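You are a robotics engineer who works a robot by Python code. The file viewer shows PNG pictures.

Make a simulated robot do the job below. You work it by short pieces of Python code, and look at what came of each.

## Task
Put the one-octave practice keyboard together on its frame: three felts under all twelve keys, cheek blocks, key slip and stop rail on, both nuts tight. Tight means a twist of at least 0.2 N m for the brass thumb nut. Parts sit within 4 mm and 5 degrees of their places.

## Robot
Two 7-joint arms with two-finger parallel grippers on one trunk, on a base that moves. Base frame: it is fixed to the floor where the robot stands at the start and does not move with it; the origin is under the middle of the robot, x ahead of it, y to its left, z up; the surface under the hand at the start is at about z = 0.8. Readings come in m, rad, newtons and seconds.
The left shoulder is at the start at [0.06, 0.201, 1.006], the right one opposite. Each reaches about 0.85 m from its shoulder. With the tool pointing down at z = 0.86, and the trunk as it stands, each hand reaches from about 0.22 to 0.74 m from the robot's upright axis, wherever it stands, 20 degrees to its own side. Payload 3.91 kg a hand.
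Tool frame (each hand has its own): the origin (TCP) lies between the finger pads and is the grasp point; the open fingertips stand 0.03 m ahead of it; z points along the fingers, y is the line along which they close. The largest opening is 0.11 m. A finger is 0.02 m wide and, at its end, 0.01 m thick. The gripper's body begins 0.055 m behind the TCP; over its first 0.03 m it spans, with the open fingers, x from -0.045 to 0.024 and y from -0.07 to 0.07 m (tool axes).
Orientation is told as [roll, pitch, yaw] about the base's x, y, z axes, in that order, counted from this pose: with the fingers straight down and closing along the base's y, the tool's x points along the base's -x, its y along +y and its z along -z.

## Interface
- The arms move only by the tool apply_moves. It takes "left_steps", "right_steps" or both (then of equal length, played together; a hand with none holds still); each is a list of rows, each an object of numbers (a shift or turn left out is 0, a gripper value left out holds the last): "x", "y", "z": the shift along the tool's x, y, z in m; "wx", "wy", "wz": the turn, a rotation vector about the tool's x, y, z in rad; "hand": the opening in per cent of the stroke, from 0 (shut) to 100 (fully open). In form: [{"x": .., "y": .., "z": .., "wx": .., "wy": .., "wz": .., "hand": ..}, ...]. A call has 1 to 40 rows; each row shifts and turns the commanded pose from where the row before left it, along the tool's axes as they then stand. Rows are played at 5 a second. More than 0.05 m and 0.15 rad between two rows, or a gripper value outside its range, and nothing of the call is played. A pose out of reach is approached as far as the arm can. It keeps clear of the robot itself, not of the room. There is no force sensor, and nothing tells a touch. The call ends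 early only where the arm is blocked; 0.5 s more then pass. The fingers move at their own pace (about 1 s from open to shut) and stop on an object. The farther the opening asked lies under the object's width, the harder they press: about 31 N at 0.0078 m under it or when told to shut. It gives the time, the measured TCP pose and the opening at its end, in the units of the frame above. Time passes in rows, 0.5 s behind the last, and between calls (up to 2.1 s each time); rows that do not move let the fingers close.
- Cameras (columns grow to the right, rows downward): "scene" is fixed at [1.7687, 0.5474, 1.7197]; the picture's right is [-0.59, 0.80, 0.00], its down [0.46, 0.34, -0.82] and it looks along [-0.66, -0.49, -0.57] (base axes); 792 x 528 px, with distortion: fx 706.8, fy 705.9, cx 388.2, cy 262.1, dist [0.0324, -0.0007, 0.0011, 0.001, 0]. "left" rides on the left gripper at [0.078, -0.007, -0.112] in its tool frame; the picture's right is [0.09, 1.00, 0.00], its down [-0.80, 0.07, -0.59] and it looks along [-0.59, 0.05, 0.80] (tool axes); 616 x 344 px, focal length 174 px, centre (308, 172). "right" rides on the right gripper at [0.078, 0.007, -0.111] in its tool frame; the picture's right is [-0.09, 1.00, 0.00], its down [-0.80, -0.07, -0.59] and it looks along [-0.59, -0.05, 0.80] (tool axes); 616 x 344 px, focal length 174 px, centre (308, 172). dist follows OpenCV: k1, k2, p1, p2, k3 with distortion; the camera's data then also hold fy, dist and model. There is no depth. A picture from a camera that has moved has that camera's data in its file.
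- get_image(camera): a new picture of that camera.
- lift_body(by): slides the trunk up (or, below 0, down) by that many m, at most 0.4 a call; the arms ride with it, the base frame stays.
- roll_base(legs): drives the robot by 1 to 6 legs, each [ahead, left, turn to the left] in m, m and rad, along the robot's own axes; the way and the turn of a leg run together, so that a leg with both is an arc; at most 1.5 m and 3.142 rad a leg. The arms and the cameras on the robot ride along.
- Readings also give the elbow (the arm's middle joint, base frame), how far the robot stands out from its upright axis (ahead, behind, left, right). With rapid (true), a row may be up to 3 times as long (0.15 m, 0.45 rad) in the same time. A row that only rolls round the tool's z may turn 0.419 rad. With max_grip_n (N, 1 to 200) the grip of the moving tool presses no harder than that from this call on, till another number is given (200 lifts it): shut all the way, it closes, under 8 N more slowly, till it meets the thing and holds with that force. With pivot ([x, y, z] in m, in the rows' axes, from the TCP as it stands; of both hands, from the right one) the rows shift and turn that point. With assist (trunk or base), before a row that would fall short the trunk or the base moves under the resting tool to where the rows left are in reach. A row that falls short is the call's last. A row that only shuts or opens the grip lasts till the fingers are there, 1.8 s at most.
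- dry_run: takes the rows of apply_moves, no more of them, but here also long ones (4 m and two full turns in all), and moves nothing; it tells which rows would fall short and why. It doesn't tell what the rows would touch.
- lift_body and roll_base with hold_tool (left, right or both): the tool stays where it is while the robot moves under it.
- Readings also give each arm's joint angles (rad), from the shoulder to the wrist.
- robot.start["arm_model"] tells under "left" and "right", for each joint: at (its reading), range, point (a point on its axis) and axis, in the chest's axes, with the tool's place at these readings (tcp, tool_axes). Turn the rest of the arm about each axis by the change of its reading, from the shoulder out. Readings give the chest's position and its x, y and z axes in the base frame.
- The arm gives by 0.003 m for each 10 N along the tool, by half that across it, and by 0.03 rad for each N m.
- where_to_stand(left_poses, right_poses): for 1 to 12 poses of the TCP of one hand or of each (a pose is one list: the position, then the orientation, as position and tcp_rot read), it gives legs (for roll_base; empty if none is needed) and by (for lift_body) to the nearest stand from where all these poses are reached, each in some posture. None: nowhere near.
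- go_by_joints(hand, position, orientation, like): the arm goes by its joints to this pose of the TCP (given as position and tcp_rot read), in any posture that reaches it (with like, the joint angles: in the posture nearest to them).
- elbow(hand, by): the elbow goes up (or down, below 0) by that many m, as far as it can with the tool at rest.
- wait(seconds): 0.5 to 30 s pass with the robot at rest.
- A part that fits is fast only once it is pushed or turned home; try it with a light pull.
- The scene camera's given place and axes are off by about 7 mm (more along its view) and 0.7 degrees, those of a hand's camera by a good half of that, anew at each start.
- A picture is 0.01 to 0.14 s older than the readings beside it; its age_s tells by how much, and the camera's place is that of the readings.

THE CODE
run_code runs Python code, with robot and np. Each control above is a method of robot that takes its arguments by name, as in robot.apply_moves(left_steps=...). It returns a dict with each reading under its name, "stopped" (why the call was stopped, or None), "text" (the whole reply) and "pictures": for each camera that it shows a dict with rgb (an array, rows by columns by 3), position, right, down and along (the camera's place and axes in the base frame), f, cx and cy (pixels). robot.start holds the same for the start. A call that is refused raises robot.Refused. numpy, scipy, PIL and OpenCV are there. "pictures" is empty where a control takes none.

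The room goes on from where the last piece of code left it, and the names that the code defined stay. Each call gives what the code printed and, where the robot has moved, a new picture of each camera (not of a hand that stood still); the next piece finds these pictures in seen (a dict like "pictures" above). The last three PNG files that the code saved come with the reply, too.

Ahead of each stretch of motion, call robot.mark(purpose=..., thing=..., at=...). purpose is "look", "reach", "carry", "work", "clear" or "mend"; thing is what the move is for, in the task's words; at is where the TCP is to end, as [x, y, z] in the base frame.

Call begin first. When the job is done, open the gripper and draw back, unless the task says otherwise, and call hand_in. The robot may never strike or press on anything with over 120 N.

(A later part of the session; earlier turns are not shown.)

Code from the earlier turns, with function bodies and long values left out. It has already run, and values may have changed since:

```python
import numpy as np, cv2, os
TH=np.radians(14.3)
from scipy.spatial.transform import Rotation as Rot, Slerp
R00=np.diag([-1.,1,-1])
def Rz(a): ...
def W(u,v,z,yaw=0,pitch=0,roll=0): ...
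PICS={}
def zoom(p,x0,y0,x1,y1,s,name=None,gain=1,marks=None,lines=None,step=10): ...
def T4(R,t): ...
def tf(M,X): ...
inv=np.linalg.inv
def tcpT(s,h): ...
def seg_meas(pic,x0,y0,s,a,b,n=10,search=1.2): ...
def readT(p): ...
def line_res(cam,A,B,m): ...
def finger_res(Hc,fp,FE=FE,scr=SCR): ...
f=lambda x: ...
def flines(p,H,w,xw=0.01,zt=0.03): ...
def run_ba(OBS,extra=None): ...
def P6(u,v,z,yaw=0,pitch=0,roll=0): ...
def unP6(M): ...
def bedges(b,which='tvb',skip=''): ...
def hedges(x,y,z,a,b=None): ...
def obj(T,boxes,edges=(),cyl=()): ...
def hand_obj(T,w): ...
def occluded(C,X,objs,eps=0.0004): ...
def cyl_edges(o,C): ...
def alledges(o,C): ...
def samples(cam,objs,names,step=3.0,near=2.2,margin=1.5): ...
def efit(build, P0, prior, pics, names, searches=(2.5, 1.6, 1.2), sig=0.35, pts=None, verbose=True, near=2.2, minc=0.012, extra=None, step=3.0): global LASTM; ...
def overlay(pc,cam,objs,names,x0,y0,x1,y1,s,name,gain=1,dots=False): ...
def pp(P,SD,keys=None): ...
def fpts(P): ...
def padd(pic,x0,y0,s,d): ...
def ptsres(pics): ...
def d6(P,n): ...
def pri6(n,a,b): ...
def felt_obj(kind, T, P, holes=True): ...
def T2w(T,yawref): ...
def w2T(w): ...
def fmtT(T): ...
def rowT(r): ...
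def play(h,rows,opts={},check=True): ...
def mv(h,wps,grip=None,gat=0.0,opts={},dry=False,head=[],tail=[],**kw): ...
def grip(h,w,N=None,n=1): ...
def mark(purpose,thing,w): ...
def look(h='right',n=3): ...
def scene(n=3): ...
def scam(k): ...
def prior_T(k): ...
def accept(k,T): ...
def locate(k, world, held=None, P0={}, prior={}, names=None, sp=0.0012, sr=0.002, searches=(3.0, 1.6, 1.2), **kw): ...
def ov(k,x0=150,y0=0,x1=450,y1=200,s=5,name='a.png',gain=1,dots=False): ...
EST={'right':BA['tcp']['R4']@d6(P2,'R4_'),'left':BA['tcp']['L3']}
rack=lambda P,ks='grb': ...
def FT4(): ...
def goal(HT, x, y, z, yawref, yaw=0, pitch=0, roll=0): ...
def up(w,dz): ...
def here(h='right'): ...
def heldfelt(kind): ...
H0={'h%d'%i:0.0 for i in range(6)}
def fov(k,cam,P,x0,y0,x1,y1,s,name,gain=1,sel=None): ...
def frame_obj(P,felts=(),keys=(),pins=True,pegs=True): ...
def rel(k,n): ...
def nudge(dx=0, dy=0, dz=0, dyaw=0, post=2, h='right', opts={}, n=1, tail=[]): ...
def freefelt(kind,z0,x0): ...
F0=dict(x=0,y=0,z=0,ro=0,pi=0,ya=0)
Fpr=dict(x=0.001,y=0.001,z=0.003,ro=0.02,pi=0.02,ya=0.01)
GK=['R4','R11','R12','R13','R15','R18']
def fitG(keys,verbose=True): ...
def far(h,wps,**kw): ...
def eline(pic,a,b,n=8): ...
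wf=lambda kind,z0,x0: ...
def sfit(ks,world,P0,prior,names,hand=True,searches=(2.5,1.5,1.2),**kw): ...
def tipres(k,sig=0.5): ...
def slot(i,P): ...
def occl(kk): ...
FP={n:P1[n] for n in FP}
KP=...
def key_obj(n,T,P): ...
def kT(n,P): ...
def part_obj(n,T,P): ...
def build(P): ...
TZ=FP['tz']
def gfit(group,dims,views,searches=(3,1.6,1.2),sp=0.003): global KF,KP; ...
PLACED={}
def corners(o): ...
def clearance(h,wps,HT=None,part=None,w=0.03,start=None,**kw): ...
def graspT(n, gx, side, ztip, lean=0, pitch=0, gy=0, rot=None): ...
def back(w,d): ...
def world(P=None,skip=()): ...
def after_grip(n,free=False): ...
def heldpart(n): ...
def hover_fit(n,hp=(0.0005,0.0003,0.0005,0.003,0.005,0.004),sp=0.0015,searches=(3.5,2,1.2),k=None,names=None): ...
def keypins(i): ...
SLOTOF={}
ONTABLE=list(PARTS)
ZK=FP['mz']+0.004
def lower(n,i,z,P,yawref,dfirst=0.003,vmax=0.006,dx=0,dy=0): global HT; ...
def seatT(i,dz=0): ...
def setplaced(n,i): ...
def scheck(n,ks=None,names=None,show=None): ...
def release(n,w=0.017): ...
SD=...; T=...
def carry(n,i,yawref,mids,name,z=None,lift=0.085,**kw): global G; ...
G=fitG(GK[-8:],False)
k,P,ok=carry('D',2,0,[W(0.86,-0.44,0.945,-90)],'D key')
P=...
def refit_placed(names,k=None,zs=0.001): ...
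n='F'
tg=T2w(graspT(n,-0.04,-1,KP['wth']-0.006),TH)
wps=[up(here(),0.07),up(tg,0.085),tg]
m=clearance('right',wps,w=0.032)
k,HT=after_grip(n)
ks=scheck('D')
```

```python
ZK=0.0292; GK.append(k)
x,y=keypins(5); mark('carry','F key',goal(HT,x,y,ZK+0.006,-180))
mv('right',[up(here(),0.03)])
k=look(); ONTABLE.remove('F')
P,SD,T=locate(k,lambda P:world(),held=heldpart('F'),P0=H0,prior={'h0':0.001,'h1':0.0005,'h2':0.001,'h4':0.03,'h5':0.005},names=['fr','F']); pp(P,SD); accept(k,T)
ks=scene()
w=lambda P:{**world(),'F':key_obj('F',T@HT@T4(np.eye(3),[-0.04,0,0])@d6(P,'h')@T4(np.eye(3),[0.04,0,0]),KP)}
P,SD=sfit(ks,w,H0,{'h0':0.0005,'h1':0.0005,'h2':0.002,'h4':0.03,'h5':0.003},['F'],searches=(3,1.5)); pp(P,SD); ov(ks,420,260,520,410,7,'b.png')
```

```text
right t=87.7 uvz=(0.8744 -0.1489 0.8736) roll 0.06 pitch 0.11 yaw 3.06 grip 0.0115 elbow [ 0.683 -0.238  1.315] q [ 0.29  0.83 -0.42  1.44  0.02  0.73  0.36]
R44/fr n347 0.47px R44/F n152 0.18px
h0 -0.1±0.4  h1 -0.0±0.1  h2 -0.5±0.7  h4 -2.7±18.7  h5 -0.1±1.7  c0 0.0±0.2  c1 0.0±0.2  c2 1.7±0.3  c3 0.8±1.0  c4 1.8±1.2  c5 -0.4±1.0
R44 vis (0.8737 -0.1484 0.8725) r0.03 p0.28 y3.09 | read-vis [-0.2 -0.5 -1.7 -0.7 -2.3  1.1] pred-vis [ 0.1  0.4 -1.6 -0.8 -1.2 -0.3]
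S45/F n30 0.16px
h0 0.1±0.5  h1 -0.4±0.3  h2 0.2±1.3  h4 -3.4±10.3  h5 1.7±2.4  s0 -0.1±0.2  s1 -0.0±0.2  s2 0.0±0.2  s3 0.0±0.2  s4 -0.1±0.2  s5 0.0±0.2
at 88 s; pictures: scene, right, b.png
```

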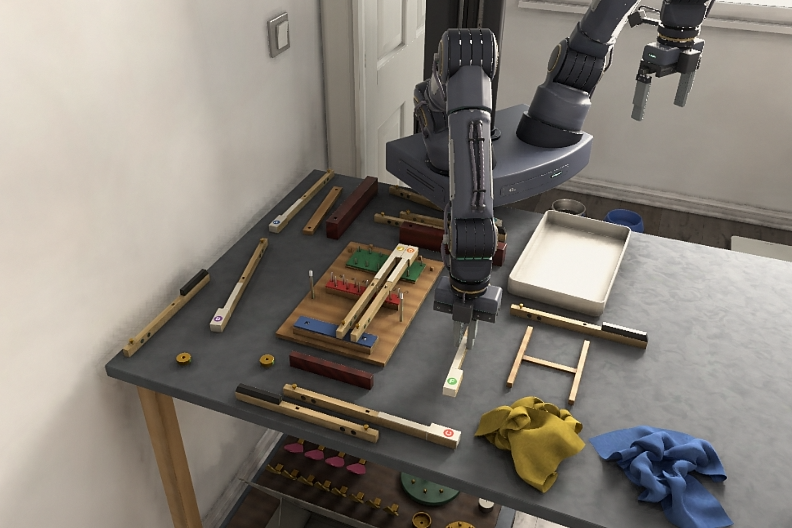

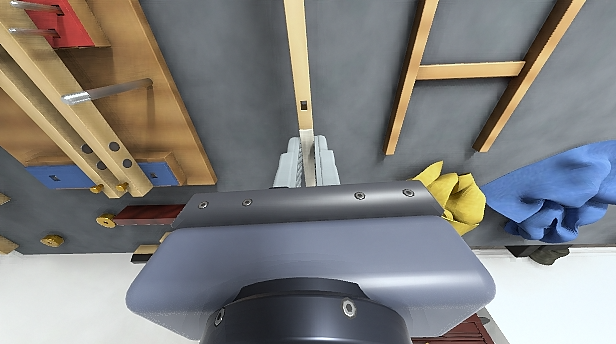

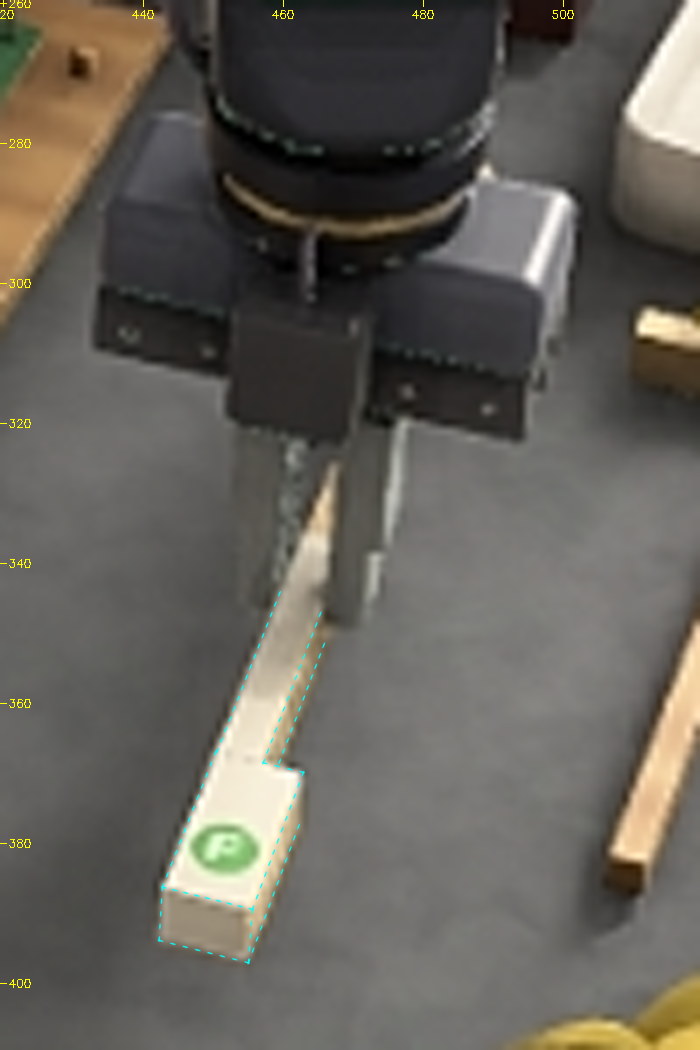

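```python
G=fitG(GK[-8:],False)
k,P,ok=carry('F',5,-180,[W(0.81,-0.27,0.955,-80)],'F key',lift=0.06); ov(k,200,0,420,200,5)
def rel_fit(n,names,k):
    def w(P):
        o=world(skip=names+[n]); o.update({m:part_obj(m,seatT(SLOTOF[m])@d6(P,m+'_'),KP) for m in names}); return o
    pr={'h0':0.0005,'h1':0.0003,'h2':0.0005,'h3':0.003,'h4':0.005,'h5':0.004}
    for m in names: pr.update({m+'_0':0.0015,m+'_1':0.0007,m+'_2':0.0004,m+'_5':0.006})
    P,SD,T=locate(k,w,held=heldpart(n),P0={a:0.0 for a in pr},prior=pr,names=['fr','r','g','b',n]+list(PLACED),sp=0.002,searches=(3.5,2,1.2)); pp(P,SD,list(pr)); accept(k,T); rel(k,n)
    for m in names: PLACED[m]=seatT(SLOTOF[m])@d6(P,m+'_')
    return P
P=rel_fit('F',['E','D'],k); ov(k,200,0,420,200,5)
```

```text
goal (0.7333 -0.3881 0.9000) r0.08 p0.21 y-179.67
clear {'wall': 0.326, 'chest': 0.144, 'stud': 0.026}
right t=93.8 uvz=(0.7341 -0.3880 0.9001) roll 0.00 pitch 0.11 yaw -179.71 grip 0.0115 elbow [ 0.639 -0.268  1.375] q [ 0.17  0.58 -1.14  2.17  0.87  0.51  2.23]
R46/g n40 0.36px R46/F n149 0.21px R46/E n50 0.31px R46/r n58 0.29px R46/fr n254 0.35px R46/D n164 0.32px
h0 -0.2±0.2  h1 0.3±0.1  h2 0.1±0.4  h3 0.1±2.8  h4 0.5±4.9  h5 1.0±1.5  c0 0.9±0.1  c1 -0.7±0.1  c2 -0.0±0.1  c3 0.2±1.2  c4 2.8±1.4  c5 -0.2±0.5
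R46 vis (0.7346 -0.3876 0.9002) r0.02 p0.36 y-179.68 | read-vis [-0.5  0.9 -0.2  0.5 -2.8  0.6] pred-vis [-1.4  0.5  0.2 -0.9 -2.7 -0.2]
F in frame: xyz mm [ 3.9   5.81 56.26] rpy mrad [ 1.1 -2.1  0.8]
err mm [1.23 0.79]
R46/g n39 0.33px R46/F n148 0.21px R46/E n51 0.16px R46/r n58 0.33px R46/fr n252 0.32px R46/D n163 0.27px
h0 -0.2±0.2  h1 0.3±0.1  h2 0.1±0.4  h3 0.1±2.8  h4 0.5±4.9  h5 1.0±1.5  E_0 0.8±0.2  E_1 -0.2±0.1  E_2 0.0±0.4  E_5 -6.3±2.8  D_0 -0.4±0.2  D_1 -0.1±0.2  D_2 0.2±0.4  D_5 -3.1±1.7
R46 vis (0.7347 -0.3878 0.9000) r-0.03 p0.33 y-179.68 | read-vis [-0.5  0.7 -0.4 -0.4 -2.3  0.5] pred-vis [-1.4  0.3 -0.  -1.9 -2.1 -0.3]
F in frame: xyz mm [ 3.91  5.66 56.03] rpy mrad [ 2.  -1.6  0.7]
at 94 s; pictures: scene, right, a.png
```

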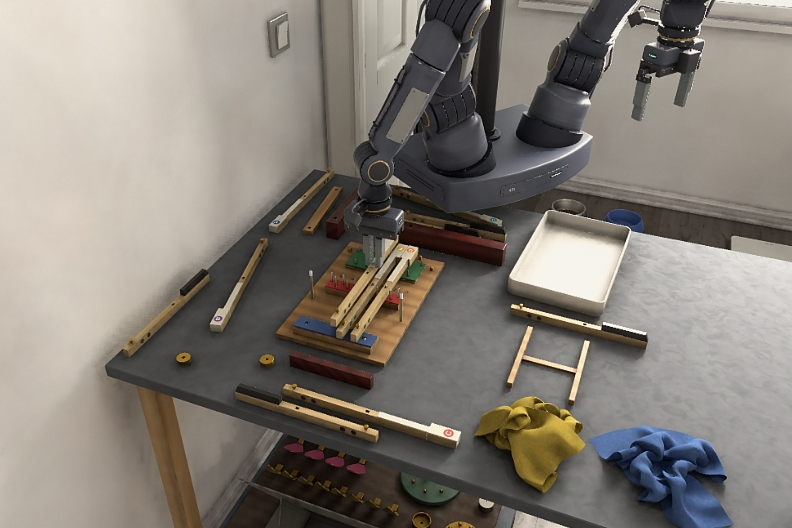

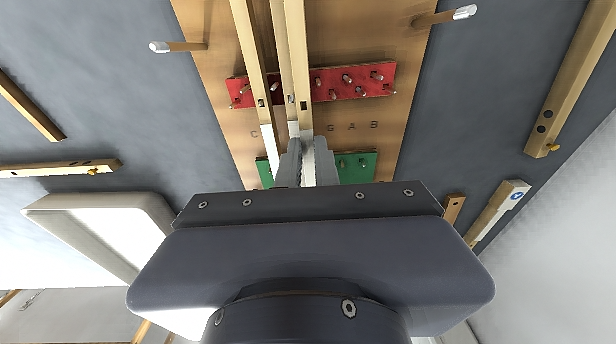

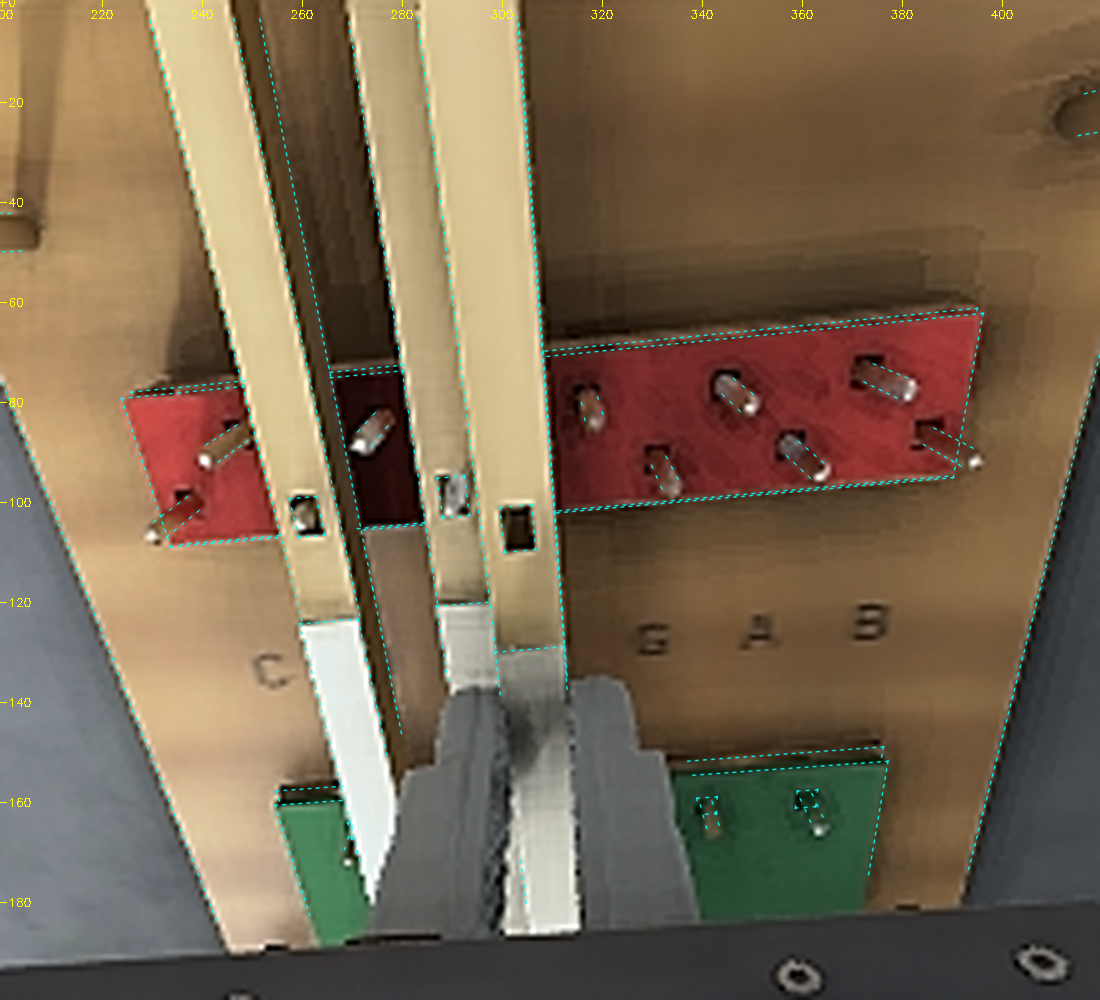

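```python
def lower(n,i,z,P,yawref,dfirst=0.003,vmax=0.006,dx=0,dy=0,yaw=0):
    global HT
    HT=HT@d6(P,'h'); x,y=keypins(i)
    A=inv(FT4())@EST['right']@HT; e=Rot.from_matrix(A[:3,:3]).as_euler('xyz')
    g=goal(HT,x+dx,y+dy,z,yawref,pitch=e[1],roll=e[0],yaw=yaw); w1=g.copy(); w1[2]=here()[2]-dfirst
    mv('right',[w1,g],vmax=vmax,wmax=0.01,post=1,bmax=0.002)
lower('F',5,0.0338,P,-180,dy=-0.0001,yaw=-0.002,vmax=0.005)
k,P,A=hover_fit('F',hp=(0.0005,0.0003,0.001,0.003,0.02,0.004)); ov(k,230,0,400,200,5)
ks=scene(); zoom(PICS[ks],300,220,450,360,7,'b.png')
```

```text
right t=95.5 uvz=(0.7302 -0.3887 0.8788) roll -0.11 pitch 0.46 yaw -179.77 grip 0.0115 elbow [ 0.65  -0.277  1.366] q [ 0.27  0.61 -1.02  2.17  0.96  0.45  2.14]
R47/g n37 0.42px R47/F n107 0.19px R47/E n61 0.18px R47/r n24 0.31px R47/fr n234 0.35px R47/D n177 0.31px
h0 0.0±0.3  h1 0.0±0.1  h2 0.2±0.7  h3 0.4±2.8  h4 3.8±15.1  h5 0.9±1.7  c0 -0.4±0.1  c1 0.1±0.1  c2 -1.5±0.1  c3 0.6±1.0  c4 3.0±1.3  c5 0.5±0.5
R47 vis (0.7318 -0.3887 0.8798) r-0.10 p0.54 y-179.83 | read-vis [-0.8  0.2  0.9  0.2 -2.2 -1.2] pred-vis [ 1.6 -0.3  2.1 -1.3 -3.7  0.2]
F in frame: xyz mm [ 1.24  4.68 36.25] rpy mrad [ 3.7 -1.5 -0.8]
at 96 s; pictures: scene, right, a.png, b.png
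```

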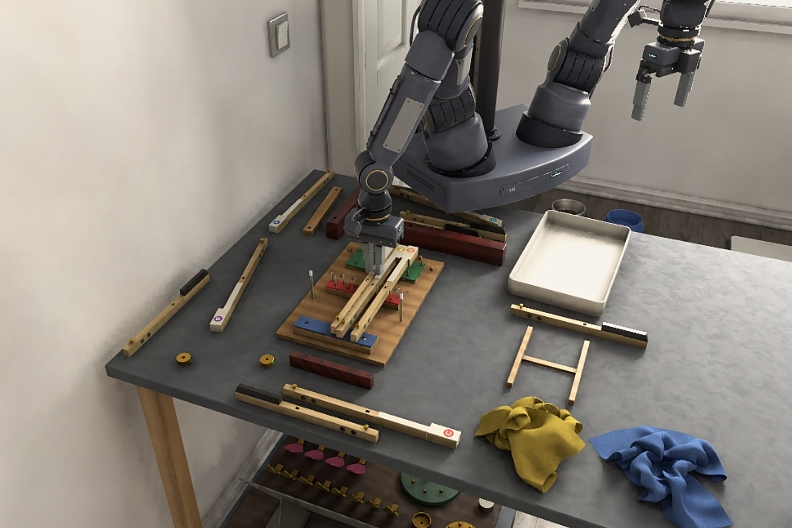

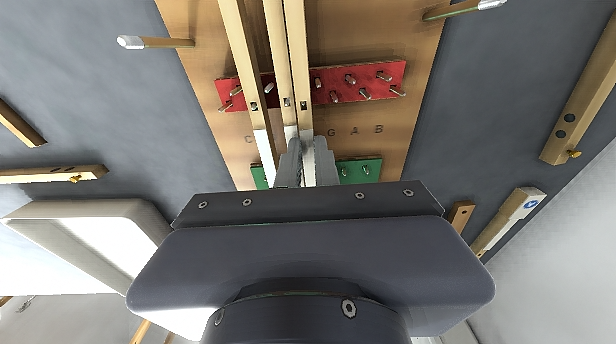

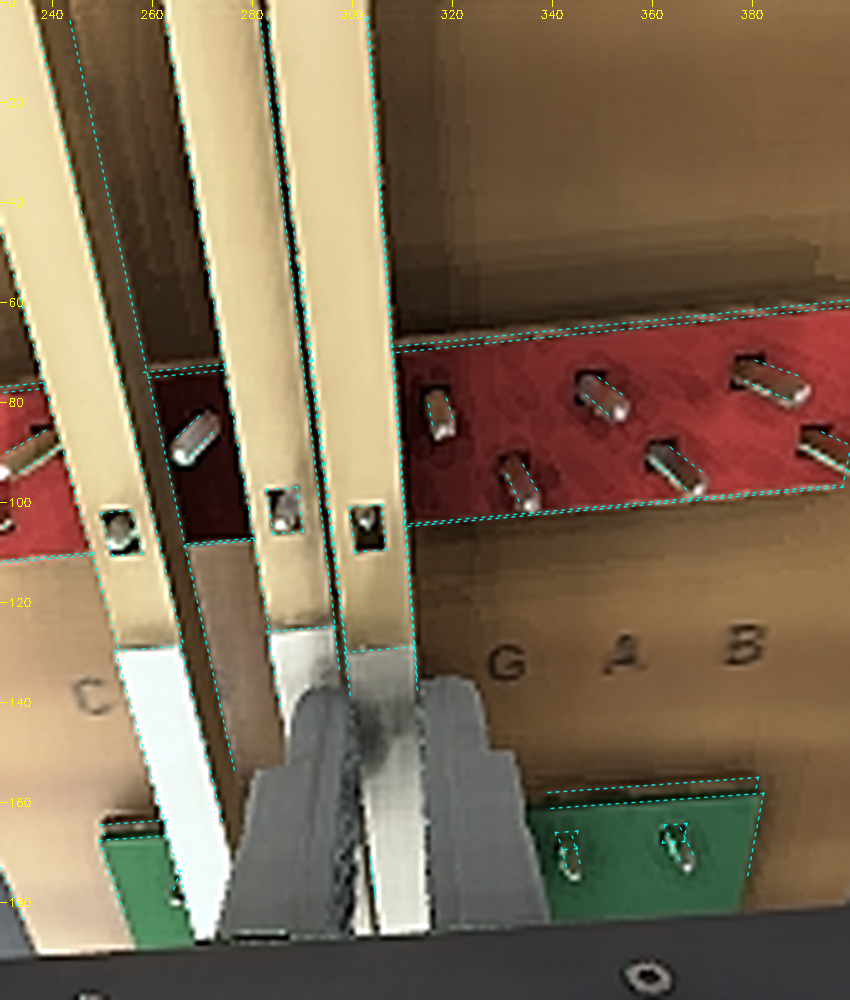

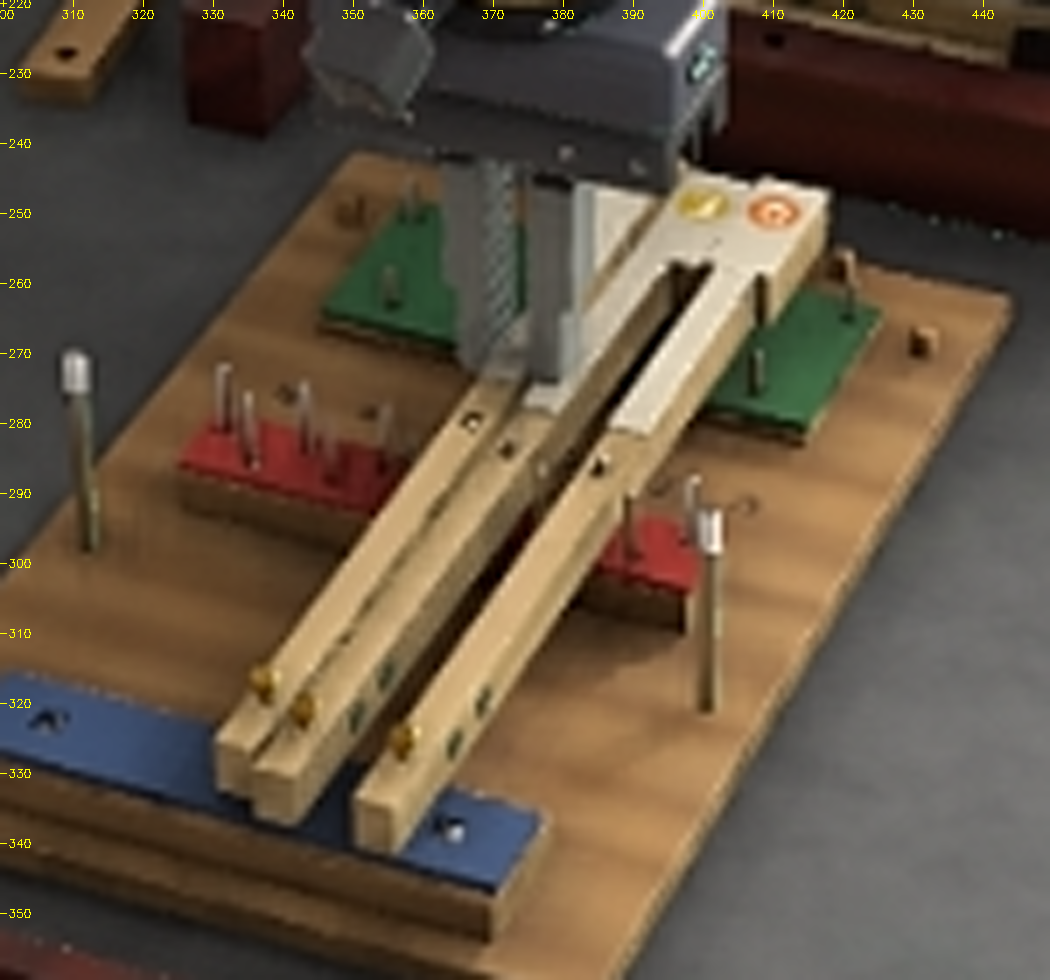

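```python
nudge(0.001,0.0001,-0.002,post=1,tail=[dict(hand=0.017/0.11*100)])
setplaced('F',5)
k=refit_placed(['F','E','D'],zs=0.002); ov(k,230,0,400,200,5)
ks=scene(); zoom(PICS[ks],300,220,450,360,7,'b.png')
```

```text
right t=96.7 uvz=(0.7323 -0.3899 0.8794) roll -0.11 pitch 0.34 yaw -179.83 grip 0.0172 elbow [ 0.653 -0.278  1.364] q [ 0.28  0.61 -1.02  2.16  0.96  0.45  2.14]
R49/F n15 0.24px R49/E n68 0.15px R49/r n24 0.28px R49/fr n235 0.35px R49/D n176 0.28px
F_0 -1.6±0.4  F_1 0.0±0.2  F_2 1.5±1.2  F_5 0.5±3.9  E_0 -0.0±0.3  E_1 0.1±0.2  E_2 -0.4±1.0  E_5 -4.4±2.1  D_0 -0.2±0.3  D_1 -0.6±0.3  D_2 1.8±0.8  D_5 -7.0±1.6
R49 vis (0.7320 -0.3907 0.8795) r-0.20 p0.47 y179.96 | read-vis [-0.3 -0.7  0.2 -1.5 -2.8 -3.3] pred-vis [ 0.9 -2.1  1.7 -1.6  1.3 -3.8]
at 97 s; pictures: scene, right, a.png, b.png
```

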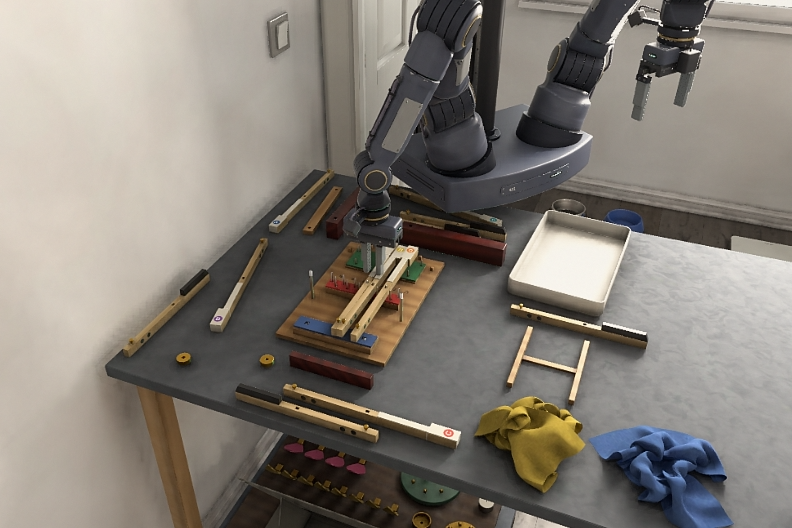

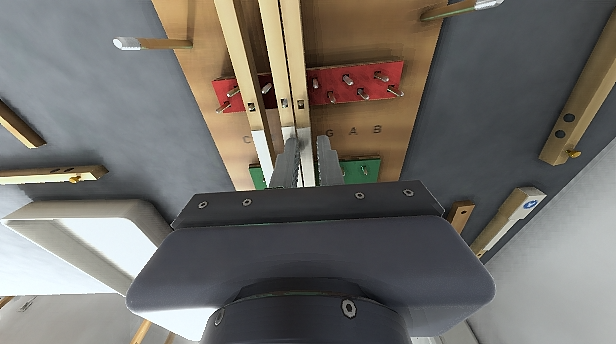

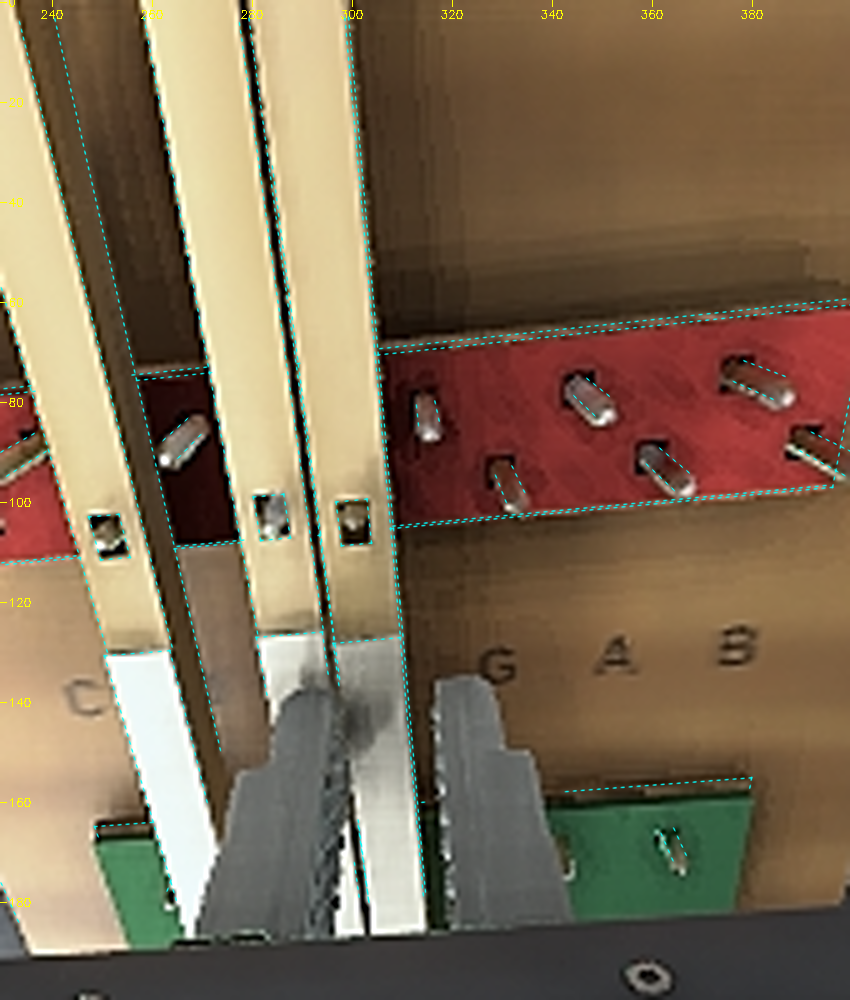

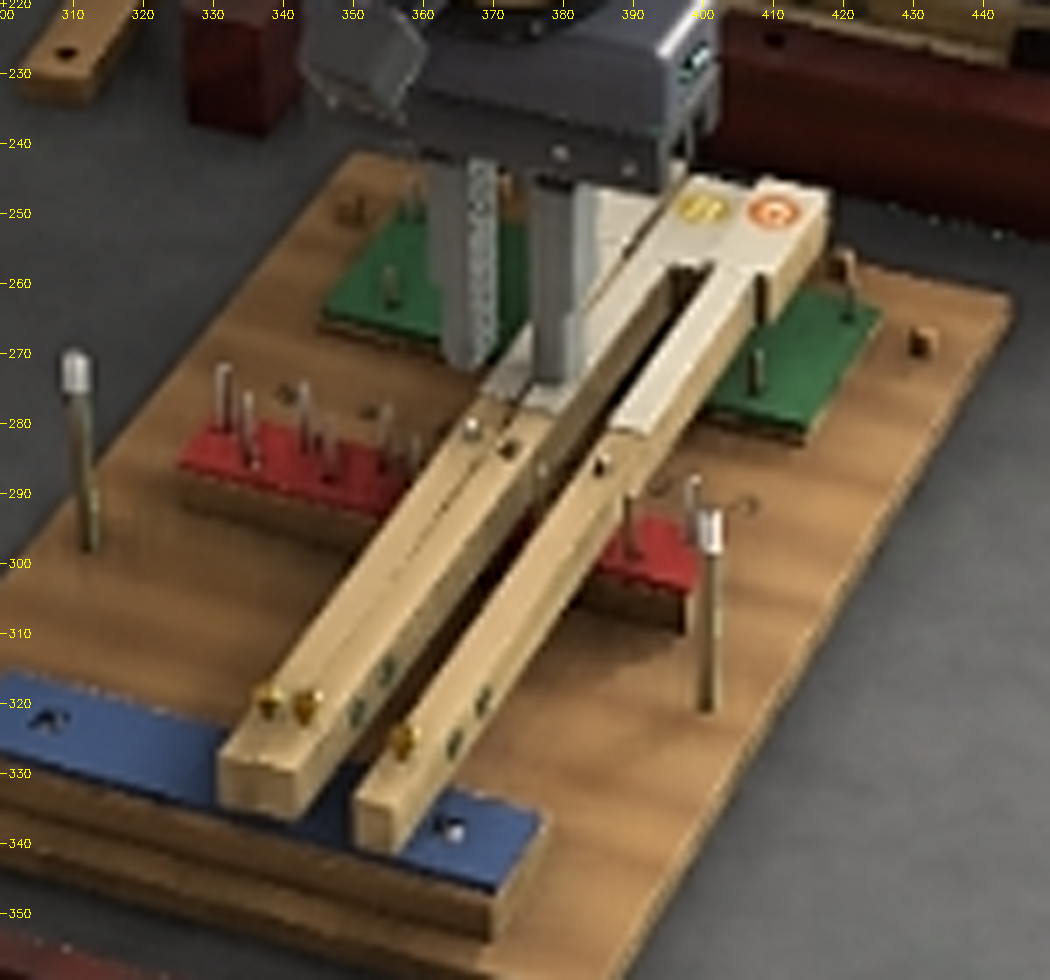

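```python
for n in 'DEF': PLACED[n]=seatT(SLOTOF[n])@T4(Rz({'D':-0.004,'E':-0.005,'F':-0.001}[n]),[{'D':-0.0003,'E':0.0005,'F':-0.001}[n],0,0])
G=fitG(GK[-8:],False)
n='B'; tg=T2w(graspT(n,0.075,1,0.005),TH-np.pi); print(fmtT(w2T(tg)))
wps=[up(here(),0.06),up(tg,0.10),tg]; m=clearance('right',wps,w=0.032); assert m['stud']>0.008 and m['wall']>0.02
mark('reach','B key',tg)
far('right',wps,grip=0.030,gat=1.0,tail=[dict(hand=0.0)])
k,HT=after_grip(n); GK.append(k); ov(k,0,0,616,220,3)
ks=scheck('F'); ov(ks,290,220,450,360,7,'b.png')
```

```text
(0.7474 -0.6754 0.8353) r0.00 p0.00 y-166.06
clear {'wall': 0.03, 'chest': 0.19, 'stud': 0.074}
right t=100.2 uvz=(0.7459 -0.6757 0.8349) roll -0.11 pitch -0.06 yaw -166.08 grip 0.0111 elbow [ 0.719 -0.451  1.26 ] q [ 1.25  0.82 -0.82  1.57  0.97  0.8   1.44]
R51/k3 n1 0.39px R51/B n155 0.27px R51/k5 n62 0.48px R51/fr n275 0.32px R51/G n7 0.36px R51/ch1 n49 0.44px
R51 vis (0.7474 -0.6767 0.8368) r-0.17 p0.06 y-166.19 | read-vis [-1.1 -1.3  1.2 -0.4 -0.5 -0.7] pred-vis [ 0.3 -1.3  1.5 -2.9 -1.1 -2.1]
in hand: xyz [76.2 -0.3 36.3] x axis [-1000.      2.     -1.1] y axis [   2.  1000.    -2.9]
S52/fr n234 0.42px S52/F n79 0.22px
x -0.6±1.0  y 0.1±0.5  z 0.4±0.9  ro 17.6±15.5  pi 2.5±2.7  ya 1.6±1.8
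at 100 s; pictures: scene, right, a.png, b.png
```

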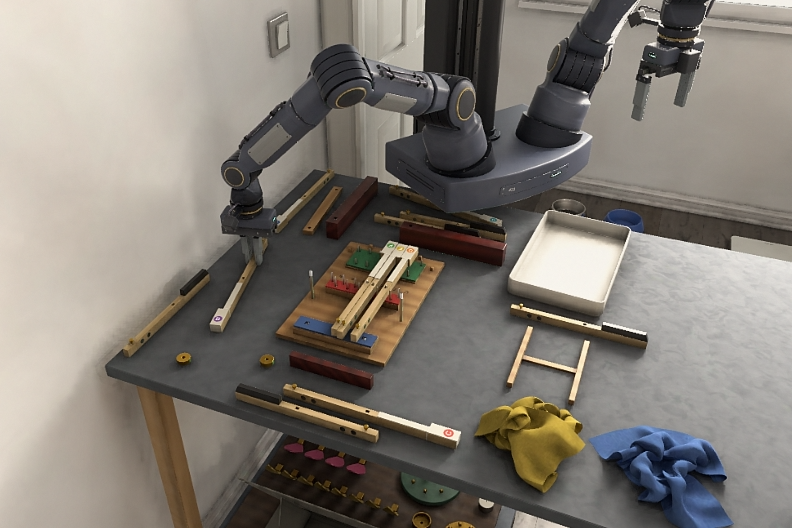

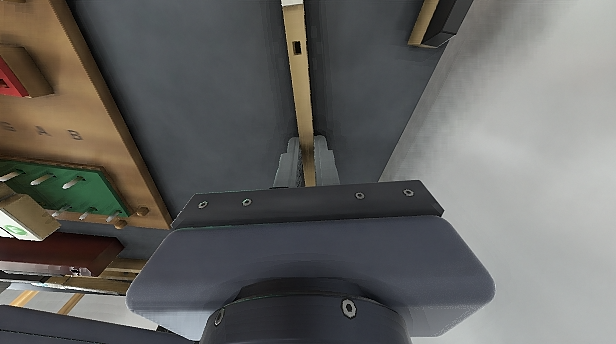

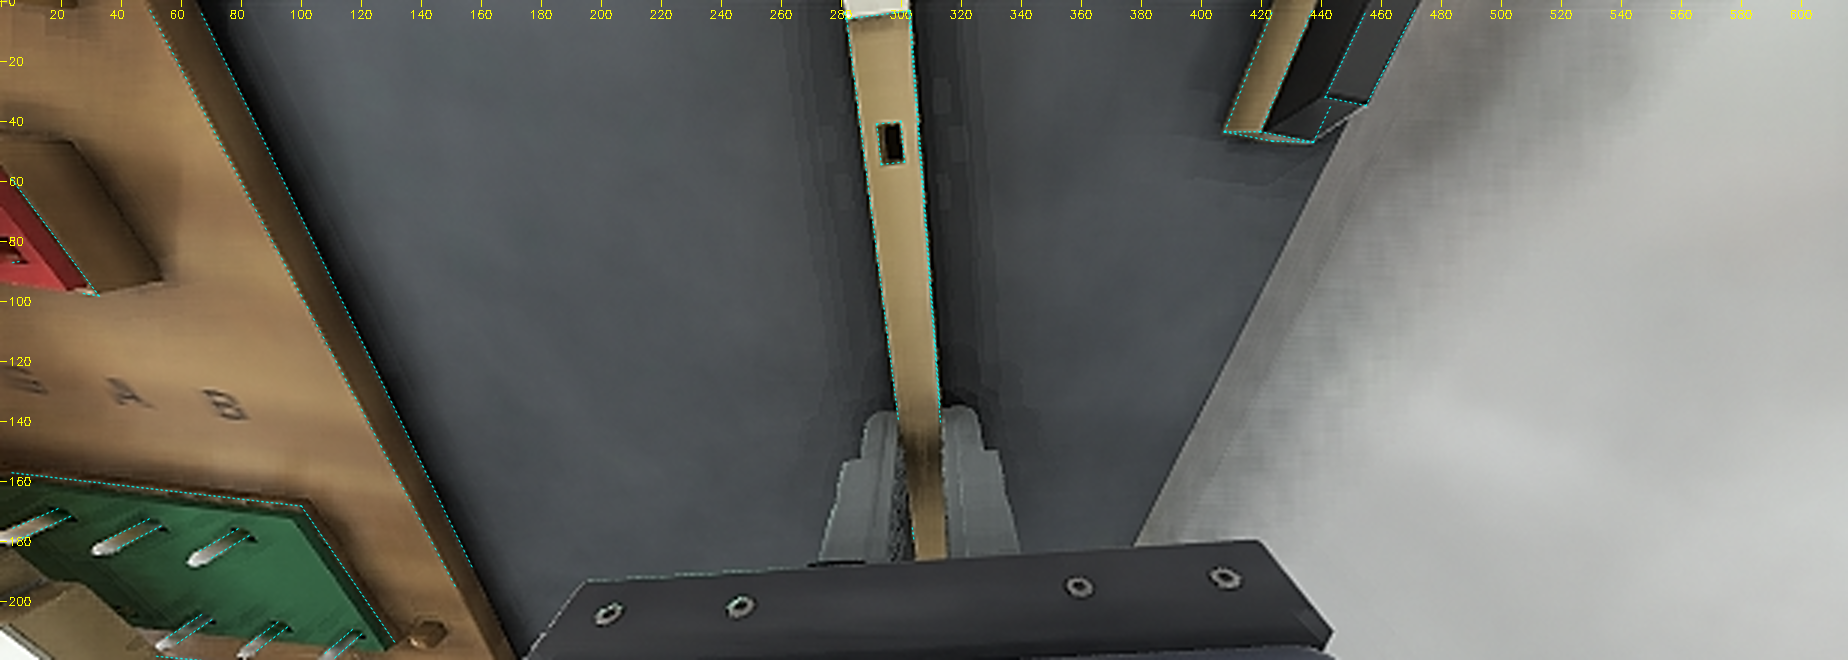

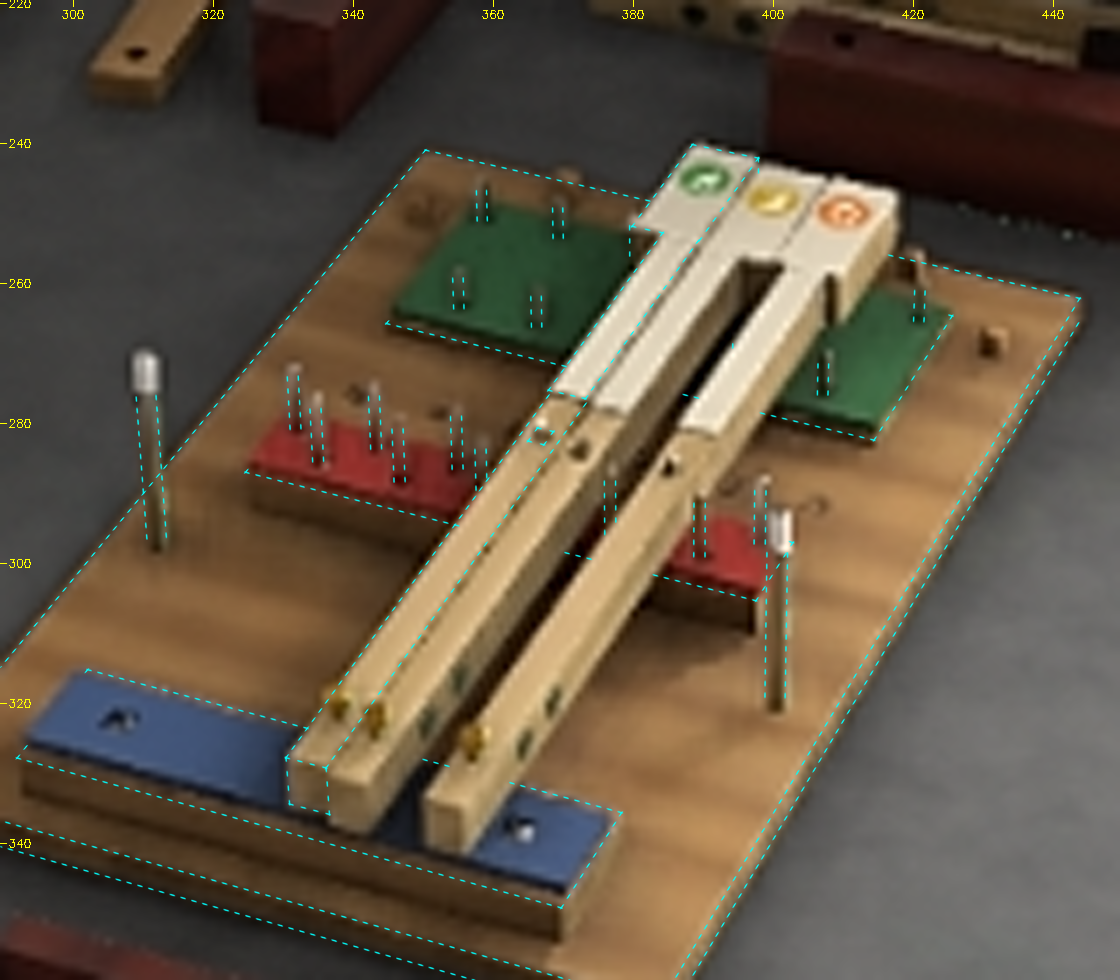

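```python
k,P,ok=carry('B',11,0,[W(0.80,-0.58,0.945,-115),W(0.84,-0.49,0.945,-50)],'B key',lift=0.09); ov(k,140,0,480,200,4)
if ok:
    lower('B',11,ZK+0.0005,P,0)
    k,P,A=hover_fit('B',hp=(0.0005,0.0003,0.001,0.003,0.02,0.004)); ov(k,200,0,420,200,4,'b.png')
```

```text
goal (0.8480 -0.4677 0.8924) r-0.17 p0.06 y0.18
clear {'wall': 0.029, 'chest': 0.157, 'stud': 0.014}
right t=106.1 uvz=(0.8458 -0.4674 0.8922) roll -0.23 pitch 0.00 yaw 0.14 grip 0.0111 elbow [ 0.674 -0.396  1.351] q [ 0.94  0.52 -0.4   1.69  0.15  0.63 -0.39]
R53/B n156 0.24px R53/E n83 0.24px R53/F n139 0.40px R53/r n49 0.29px R53/b n21 0.43px R53/fr n242 0.32px R53/D n186 0.39px
h0 -0.1±0.1  h1 0.3±0.1  h2 0.2±0.4  h3 -0.5±2.8  h4 0.1±4.9  h5 1.4±2.0  c0 0.9±0.1  c1 0.3±0.1  c2 -1.6±0.2  c3 -1.1±1.0  c4 0.3±1.3  c5 0.6±0.6
R53 vis (0.8462 -0.4673 0.8943) r-0.12 p0.04 y0.08 | read-vis [ 0.1 -0.2  1.2  1.4 -1.   0.6] pred-vis [-1.8 -0.3  2.   0.8  0.4 -1.7]
B in frame: xyz mm [  0.84 -74.45  57.97] rpy mrad [ 0.3 -0.3 -0.4]
err mm [-1.84  0.86]
right t=107.8 uvz=(0.8490 -0.4681 0.8657) roll -0.23 pitch 0.00 yaw 0.08 grip 0.0111 elbow [ 0.689 -0.398  1.332] q [ 0.98  0.6  -0.37  1.66  0.18  0.58 -0.41]
R54/B n155 0.20px R54/E n99 0.17px R54/F n156 0.44px R54/r n60 0.36px R54/fr n286 0.33px R54/D n182 0.43px
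h0 0.0±0.3  h1 0.0±0.1  h2 0.6±0.6  h3 -0.8±2.8  h4 1.2±15.8  h5 -0.6±2.1  c0 0.3±0.1  c1 0.1±0.1  c2 0.0±0.2  c3 -1.8±0.8  c4 1.4±1.2  c5 0.6±0.5
R54 vis (0.8484 -0.4688 0.8661) r-0.06 p0.10 y0.00 | read-vis [-0.9 -0.7 -0.1  2.7 -1.7  0.4] pred-vis [ 0.3  0.6  0.   1.  -1.1 -1.7]
B in frame: xyz mm [  3.02 -75.72  30.44] rpy mrad [ 0.6  2.1 -2.3]
at 108 s; pictures: scene, right, a.png, b.png
```

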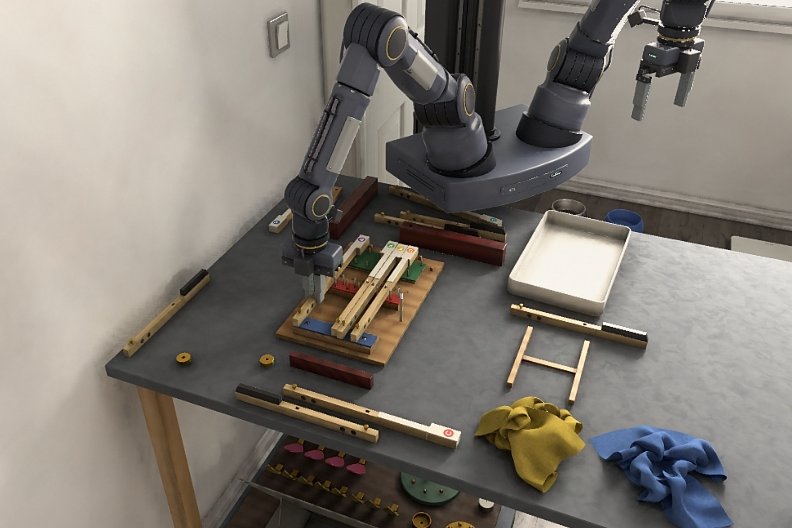

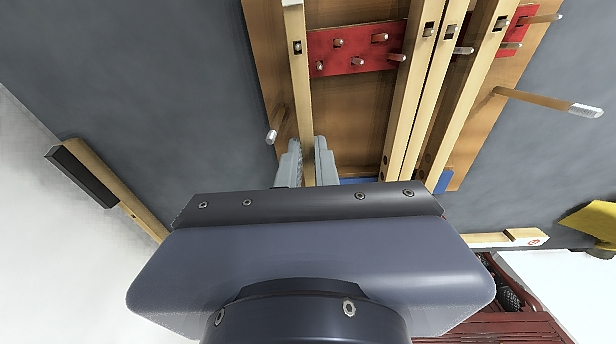

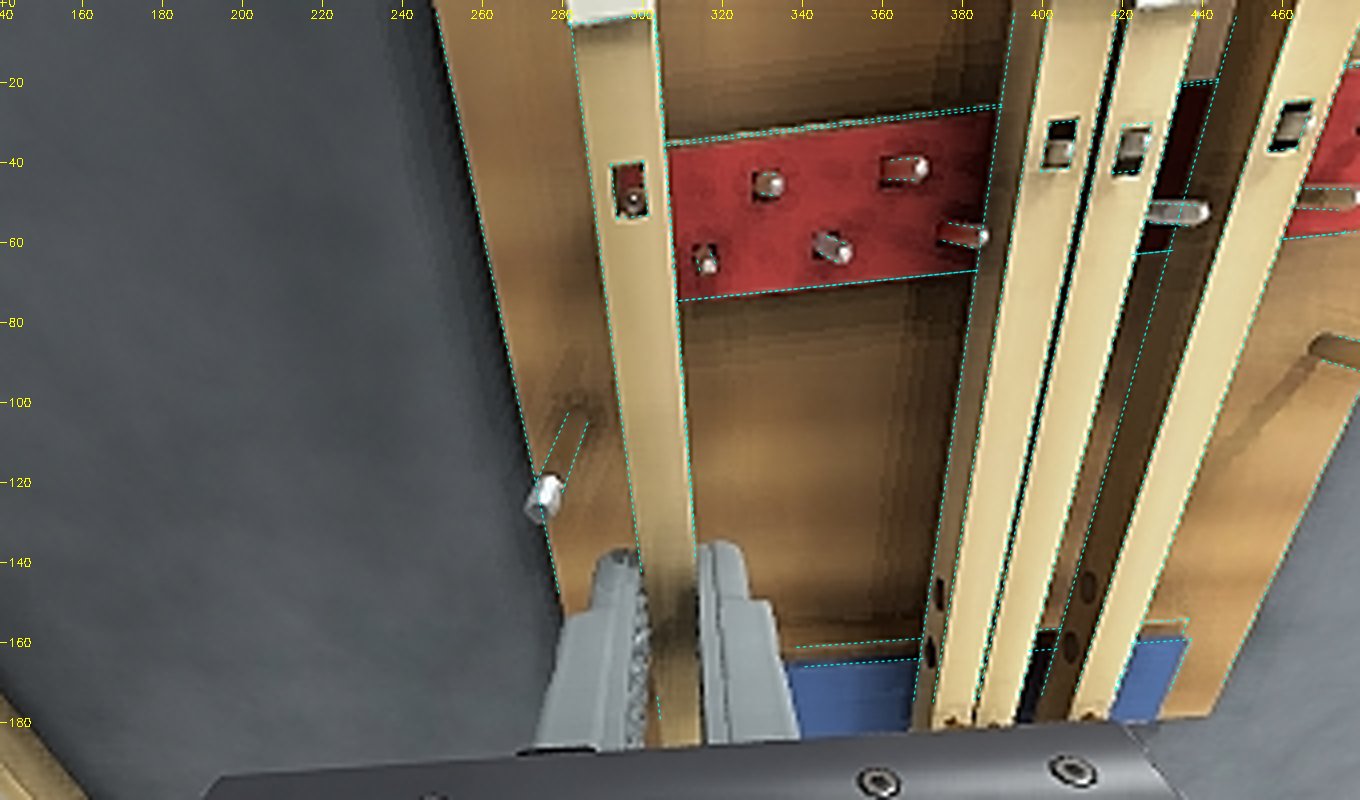

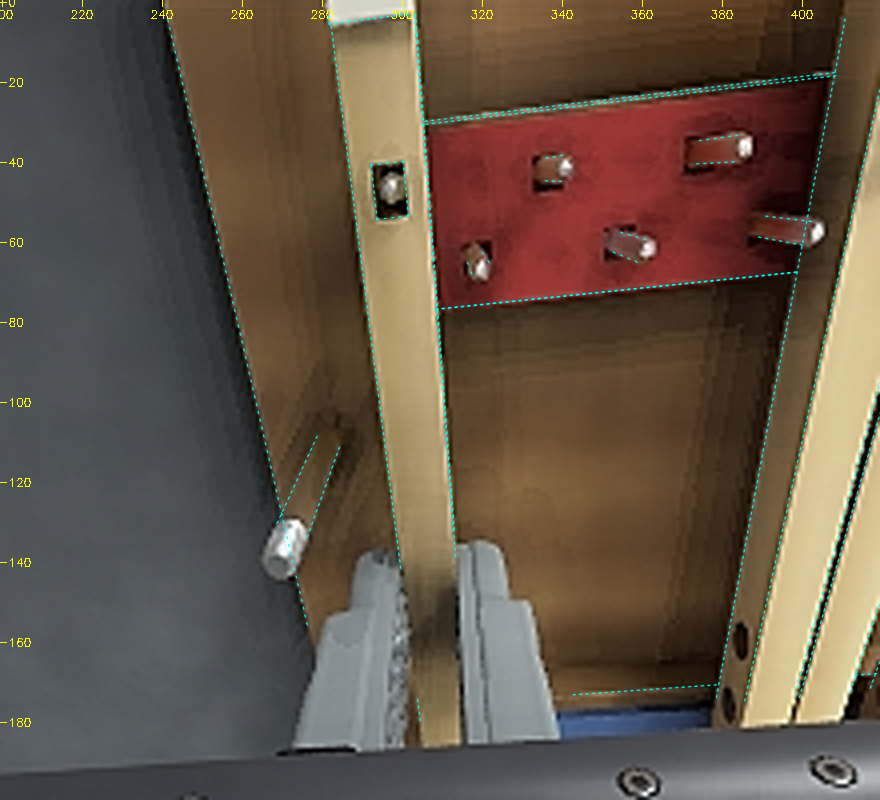

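```python
def after_grip2(n,gx,side,names=None):
    k=look(); base=T4(R00.T@Rz(0 if side>0 else np.pi).T,[0,0,0])
    Hf=lambda P:T4(np.eye(3),[P['x'],P['y'],P['z']])@base@T4(Rot.from_euler('xyz',[P['ro'],P['pi'],P['ya']]).as_matrix(),[0,0,0])@T4(np.eye(3),[-gx,0,0])
    T0=prior_T(k); hw=KP['tw']
    def low(P,T):
        M=T@Hf(P); return np.array([tf(M,[[x,y,0] for y in (-hw,hw)])[:,2].min()-TZ for x in (gx-0.08,gx+0.06)])
    P0=dict(x=0,y=0,z=0.036,ro=0,pi=0,ya=0.0); P0['z']+=low(P0,T0).mean()
    P,SD,T=locate(k,lambda P:world(skip=[n]),held=lambda P,T:{n:part_obj(n,T@Hf(P),KP)},P0=P0,prior=dict(x=0.003,y=0.0005,z=0.003,ro=0.005,pi=0.02,ya=0.004),searches=(4,2,1.2),
                  names=names or [n,'fr']+[m for m in ONTABLE if m!=n],extra=lambda P:low(P,T0@d6(P,'c'))/0.0005)
    pp(P,SD); accept(k,T); H=Hf(P); print('grip depth mm %.1f'%((0.03-P['z']+KP['kh'])*1000)); return k,H
release('B key'); setplaced('B',11)
G=fitG(GK[-8:],False)
n='C'; tg=T2w(graspT(n,0.075,1,0.005,lean=4),TH-np.pi/2); print(fmtT(w2T(tg)))
wps=[up(here(),0.07),back(tg,0.085),tg]; m=clearance('right',wps,w=0.03); assert m['stud']>0.006
mark('reach','C key',tg)
far('right',wps,grip=0.026,gat=1.0,tail=[dict(hand=0.0)])
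k,HT=after_grip2(n,0.075,1); GK.append(k); ov(k,100,0,500,200,4)
ks=scheck('B'); zoom(PICS[ks],230,220,480,460,5,'b.png')
```

```text
right t=108.7 uvz=(0.8503 -0.4668 0.8641) roll -0.17 pitch 0.00 yaw 0.54 grip 0.0174 elbow [ 0.689 -0.399  1.331] q [ 0.98  0.6  -0.37  1.66  0.17  0.58 -0.41]
(1.0694 -0.3310 0.8352) r4.00 p-0.00 y-89.91
clear {'wall': 0.245, 'chest': 0.291, 'stud': 0.016}
right t=113.2 uvz=(1.0687 -0.3299 0.8349) roll 4.01 pitch 0.11 yaw -89.82 grip 0.0113 elbow [ 0.763 -0.305  1.153] q [ 0.79  1.22 -0.67  0.51  0.47  1.13  1.48]
R55/ch2 n9 0.39px R55/slip n103 0.63px R55/fr n252 0.45px R55/C n149 0.25px R55/k4 n168 0.22px
x -2.0±0.2  y -0.3±0.2  z 35.6±0.4  ro 0.3±3.9  pi -0.9±4.9  ya -0.8±1.8  c0 2.2±0.1  c1 -0.3±0.1  c2 -1.4±0.1  c3 -4.9±0.8  c4 2.6±1.4  c5 -1.7±0.4
R55 vis (1.0687 -0.3281 0.8364) r4.27 p0.21 y-89.75 | read-vis [-1.6 -0.1  1.5  5.  -1.5  0.7] pred-vis [-2.9  0.6  1.2  4.7 -3.8  2.7]
grip depth mm 10.8
S56/fr n118 0.45px S56/B n63 0.52px
x 0.6±1.0  y -0.1±0.5  z -0.3±0.9  ro 5.7±17.5  pi -5.3±4.5  ya -4.2±2.7
at 113 s; pictures: scene, right, a.png, b.png
```

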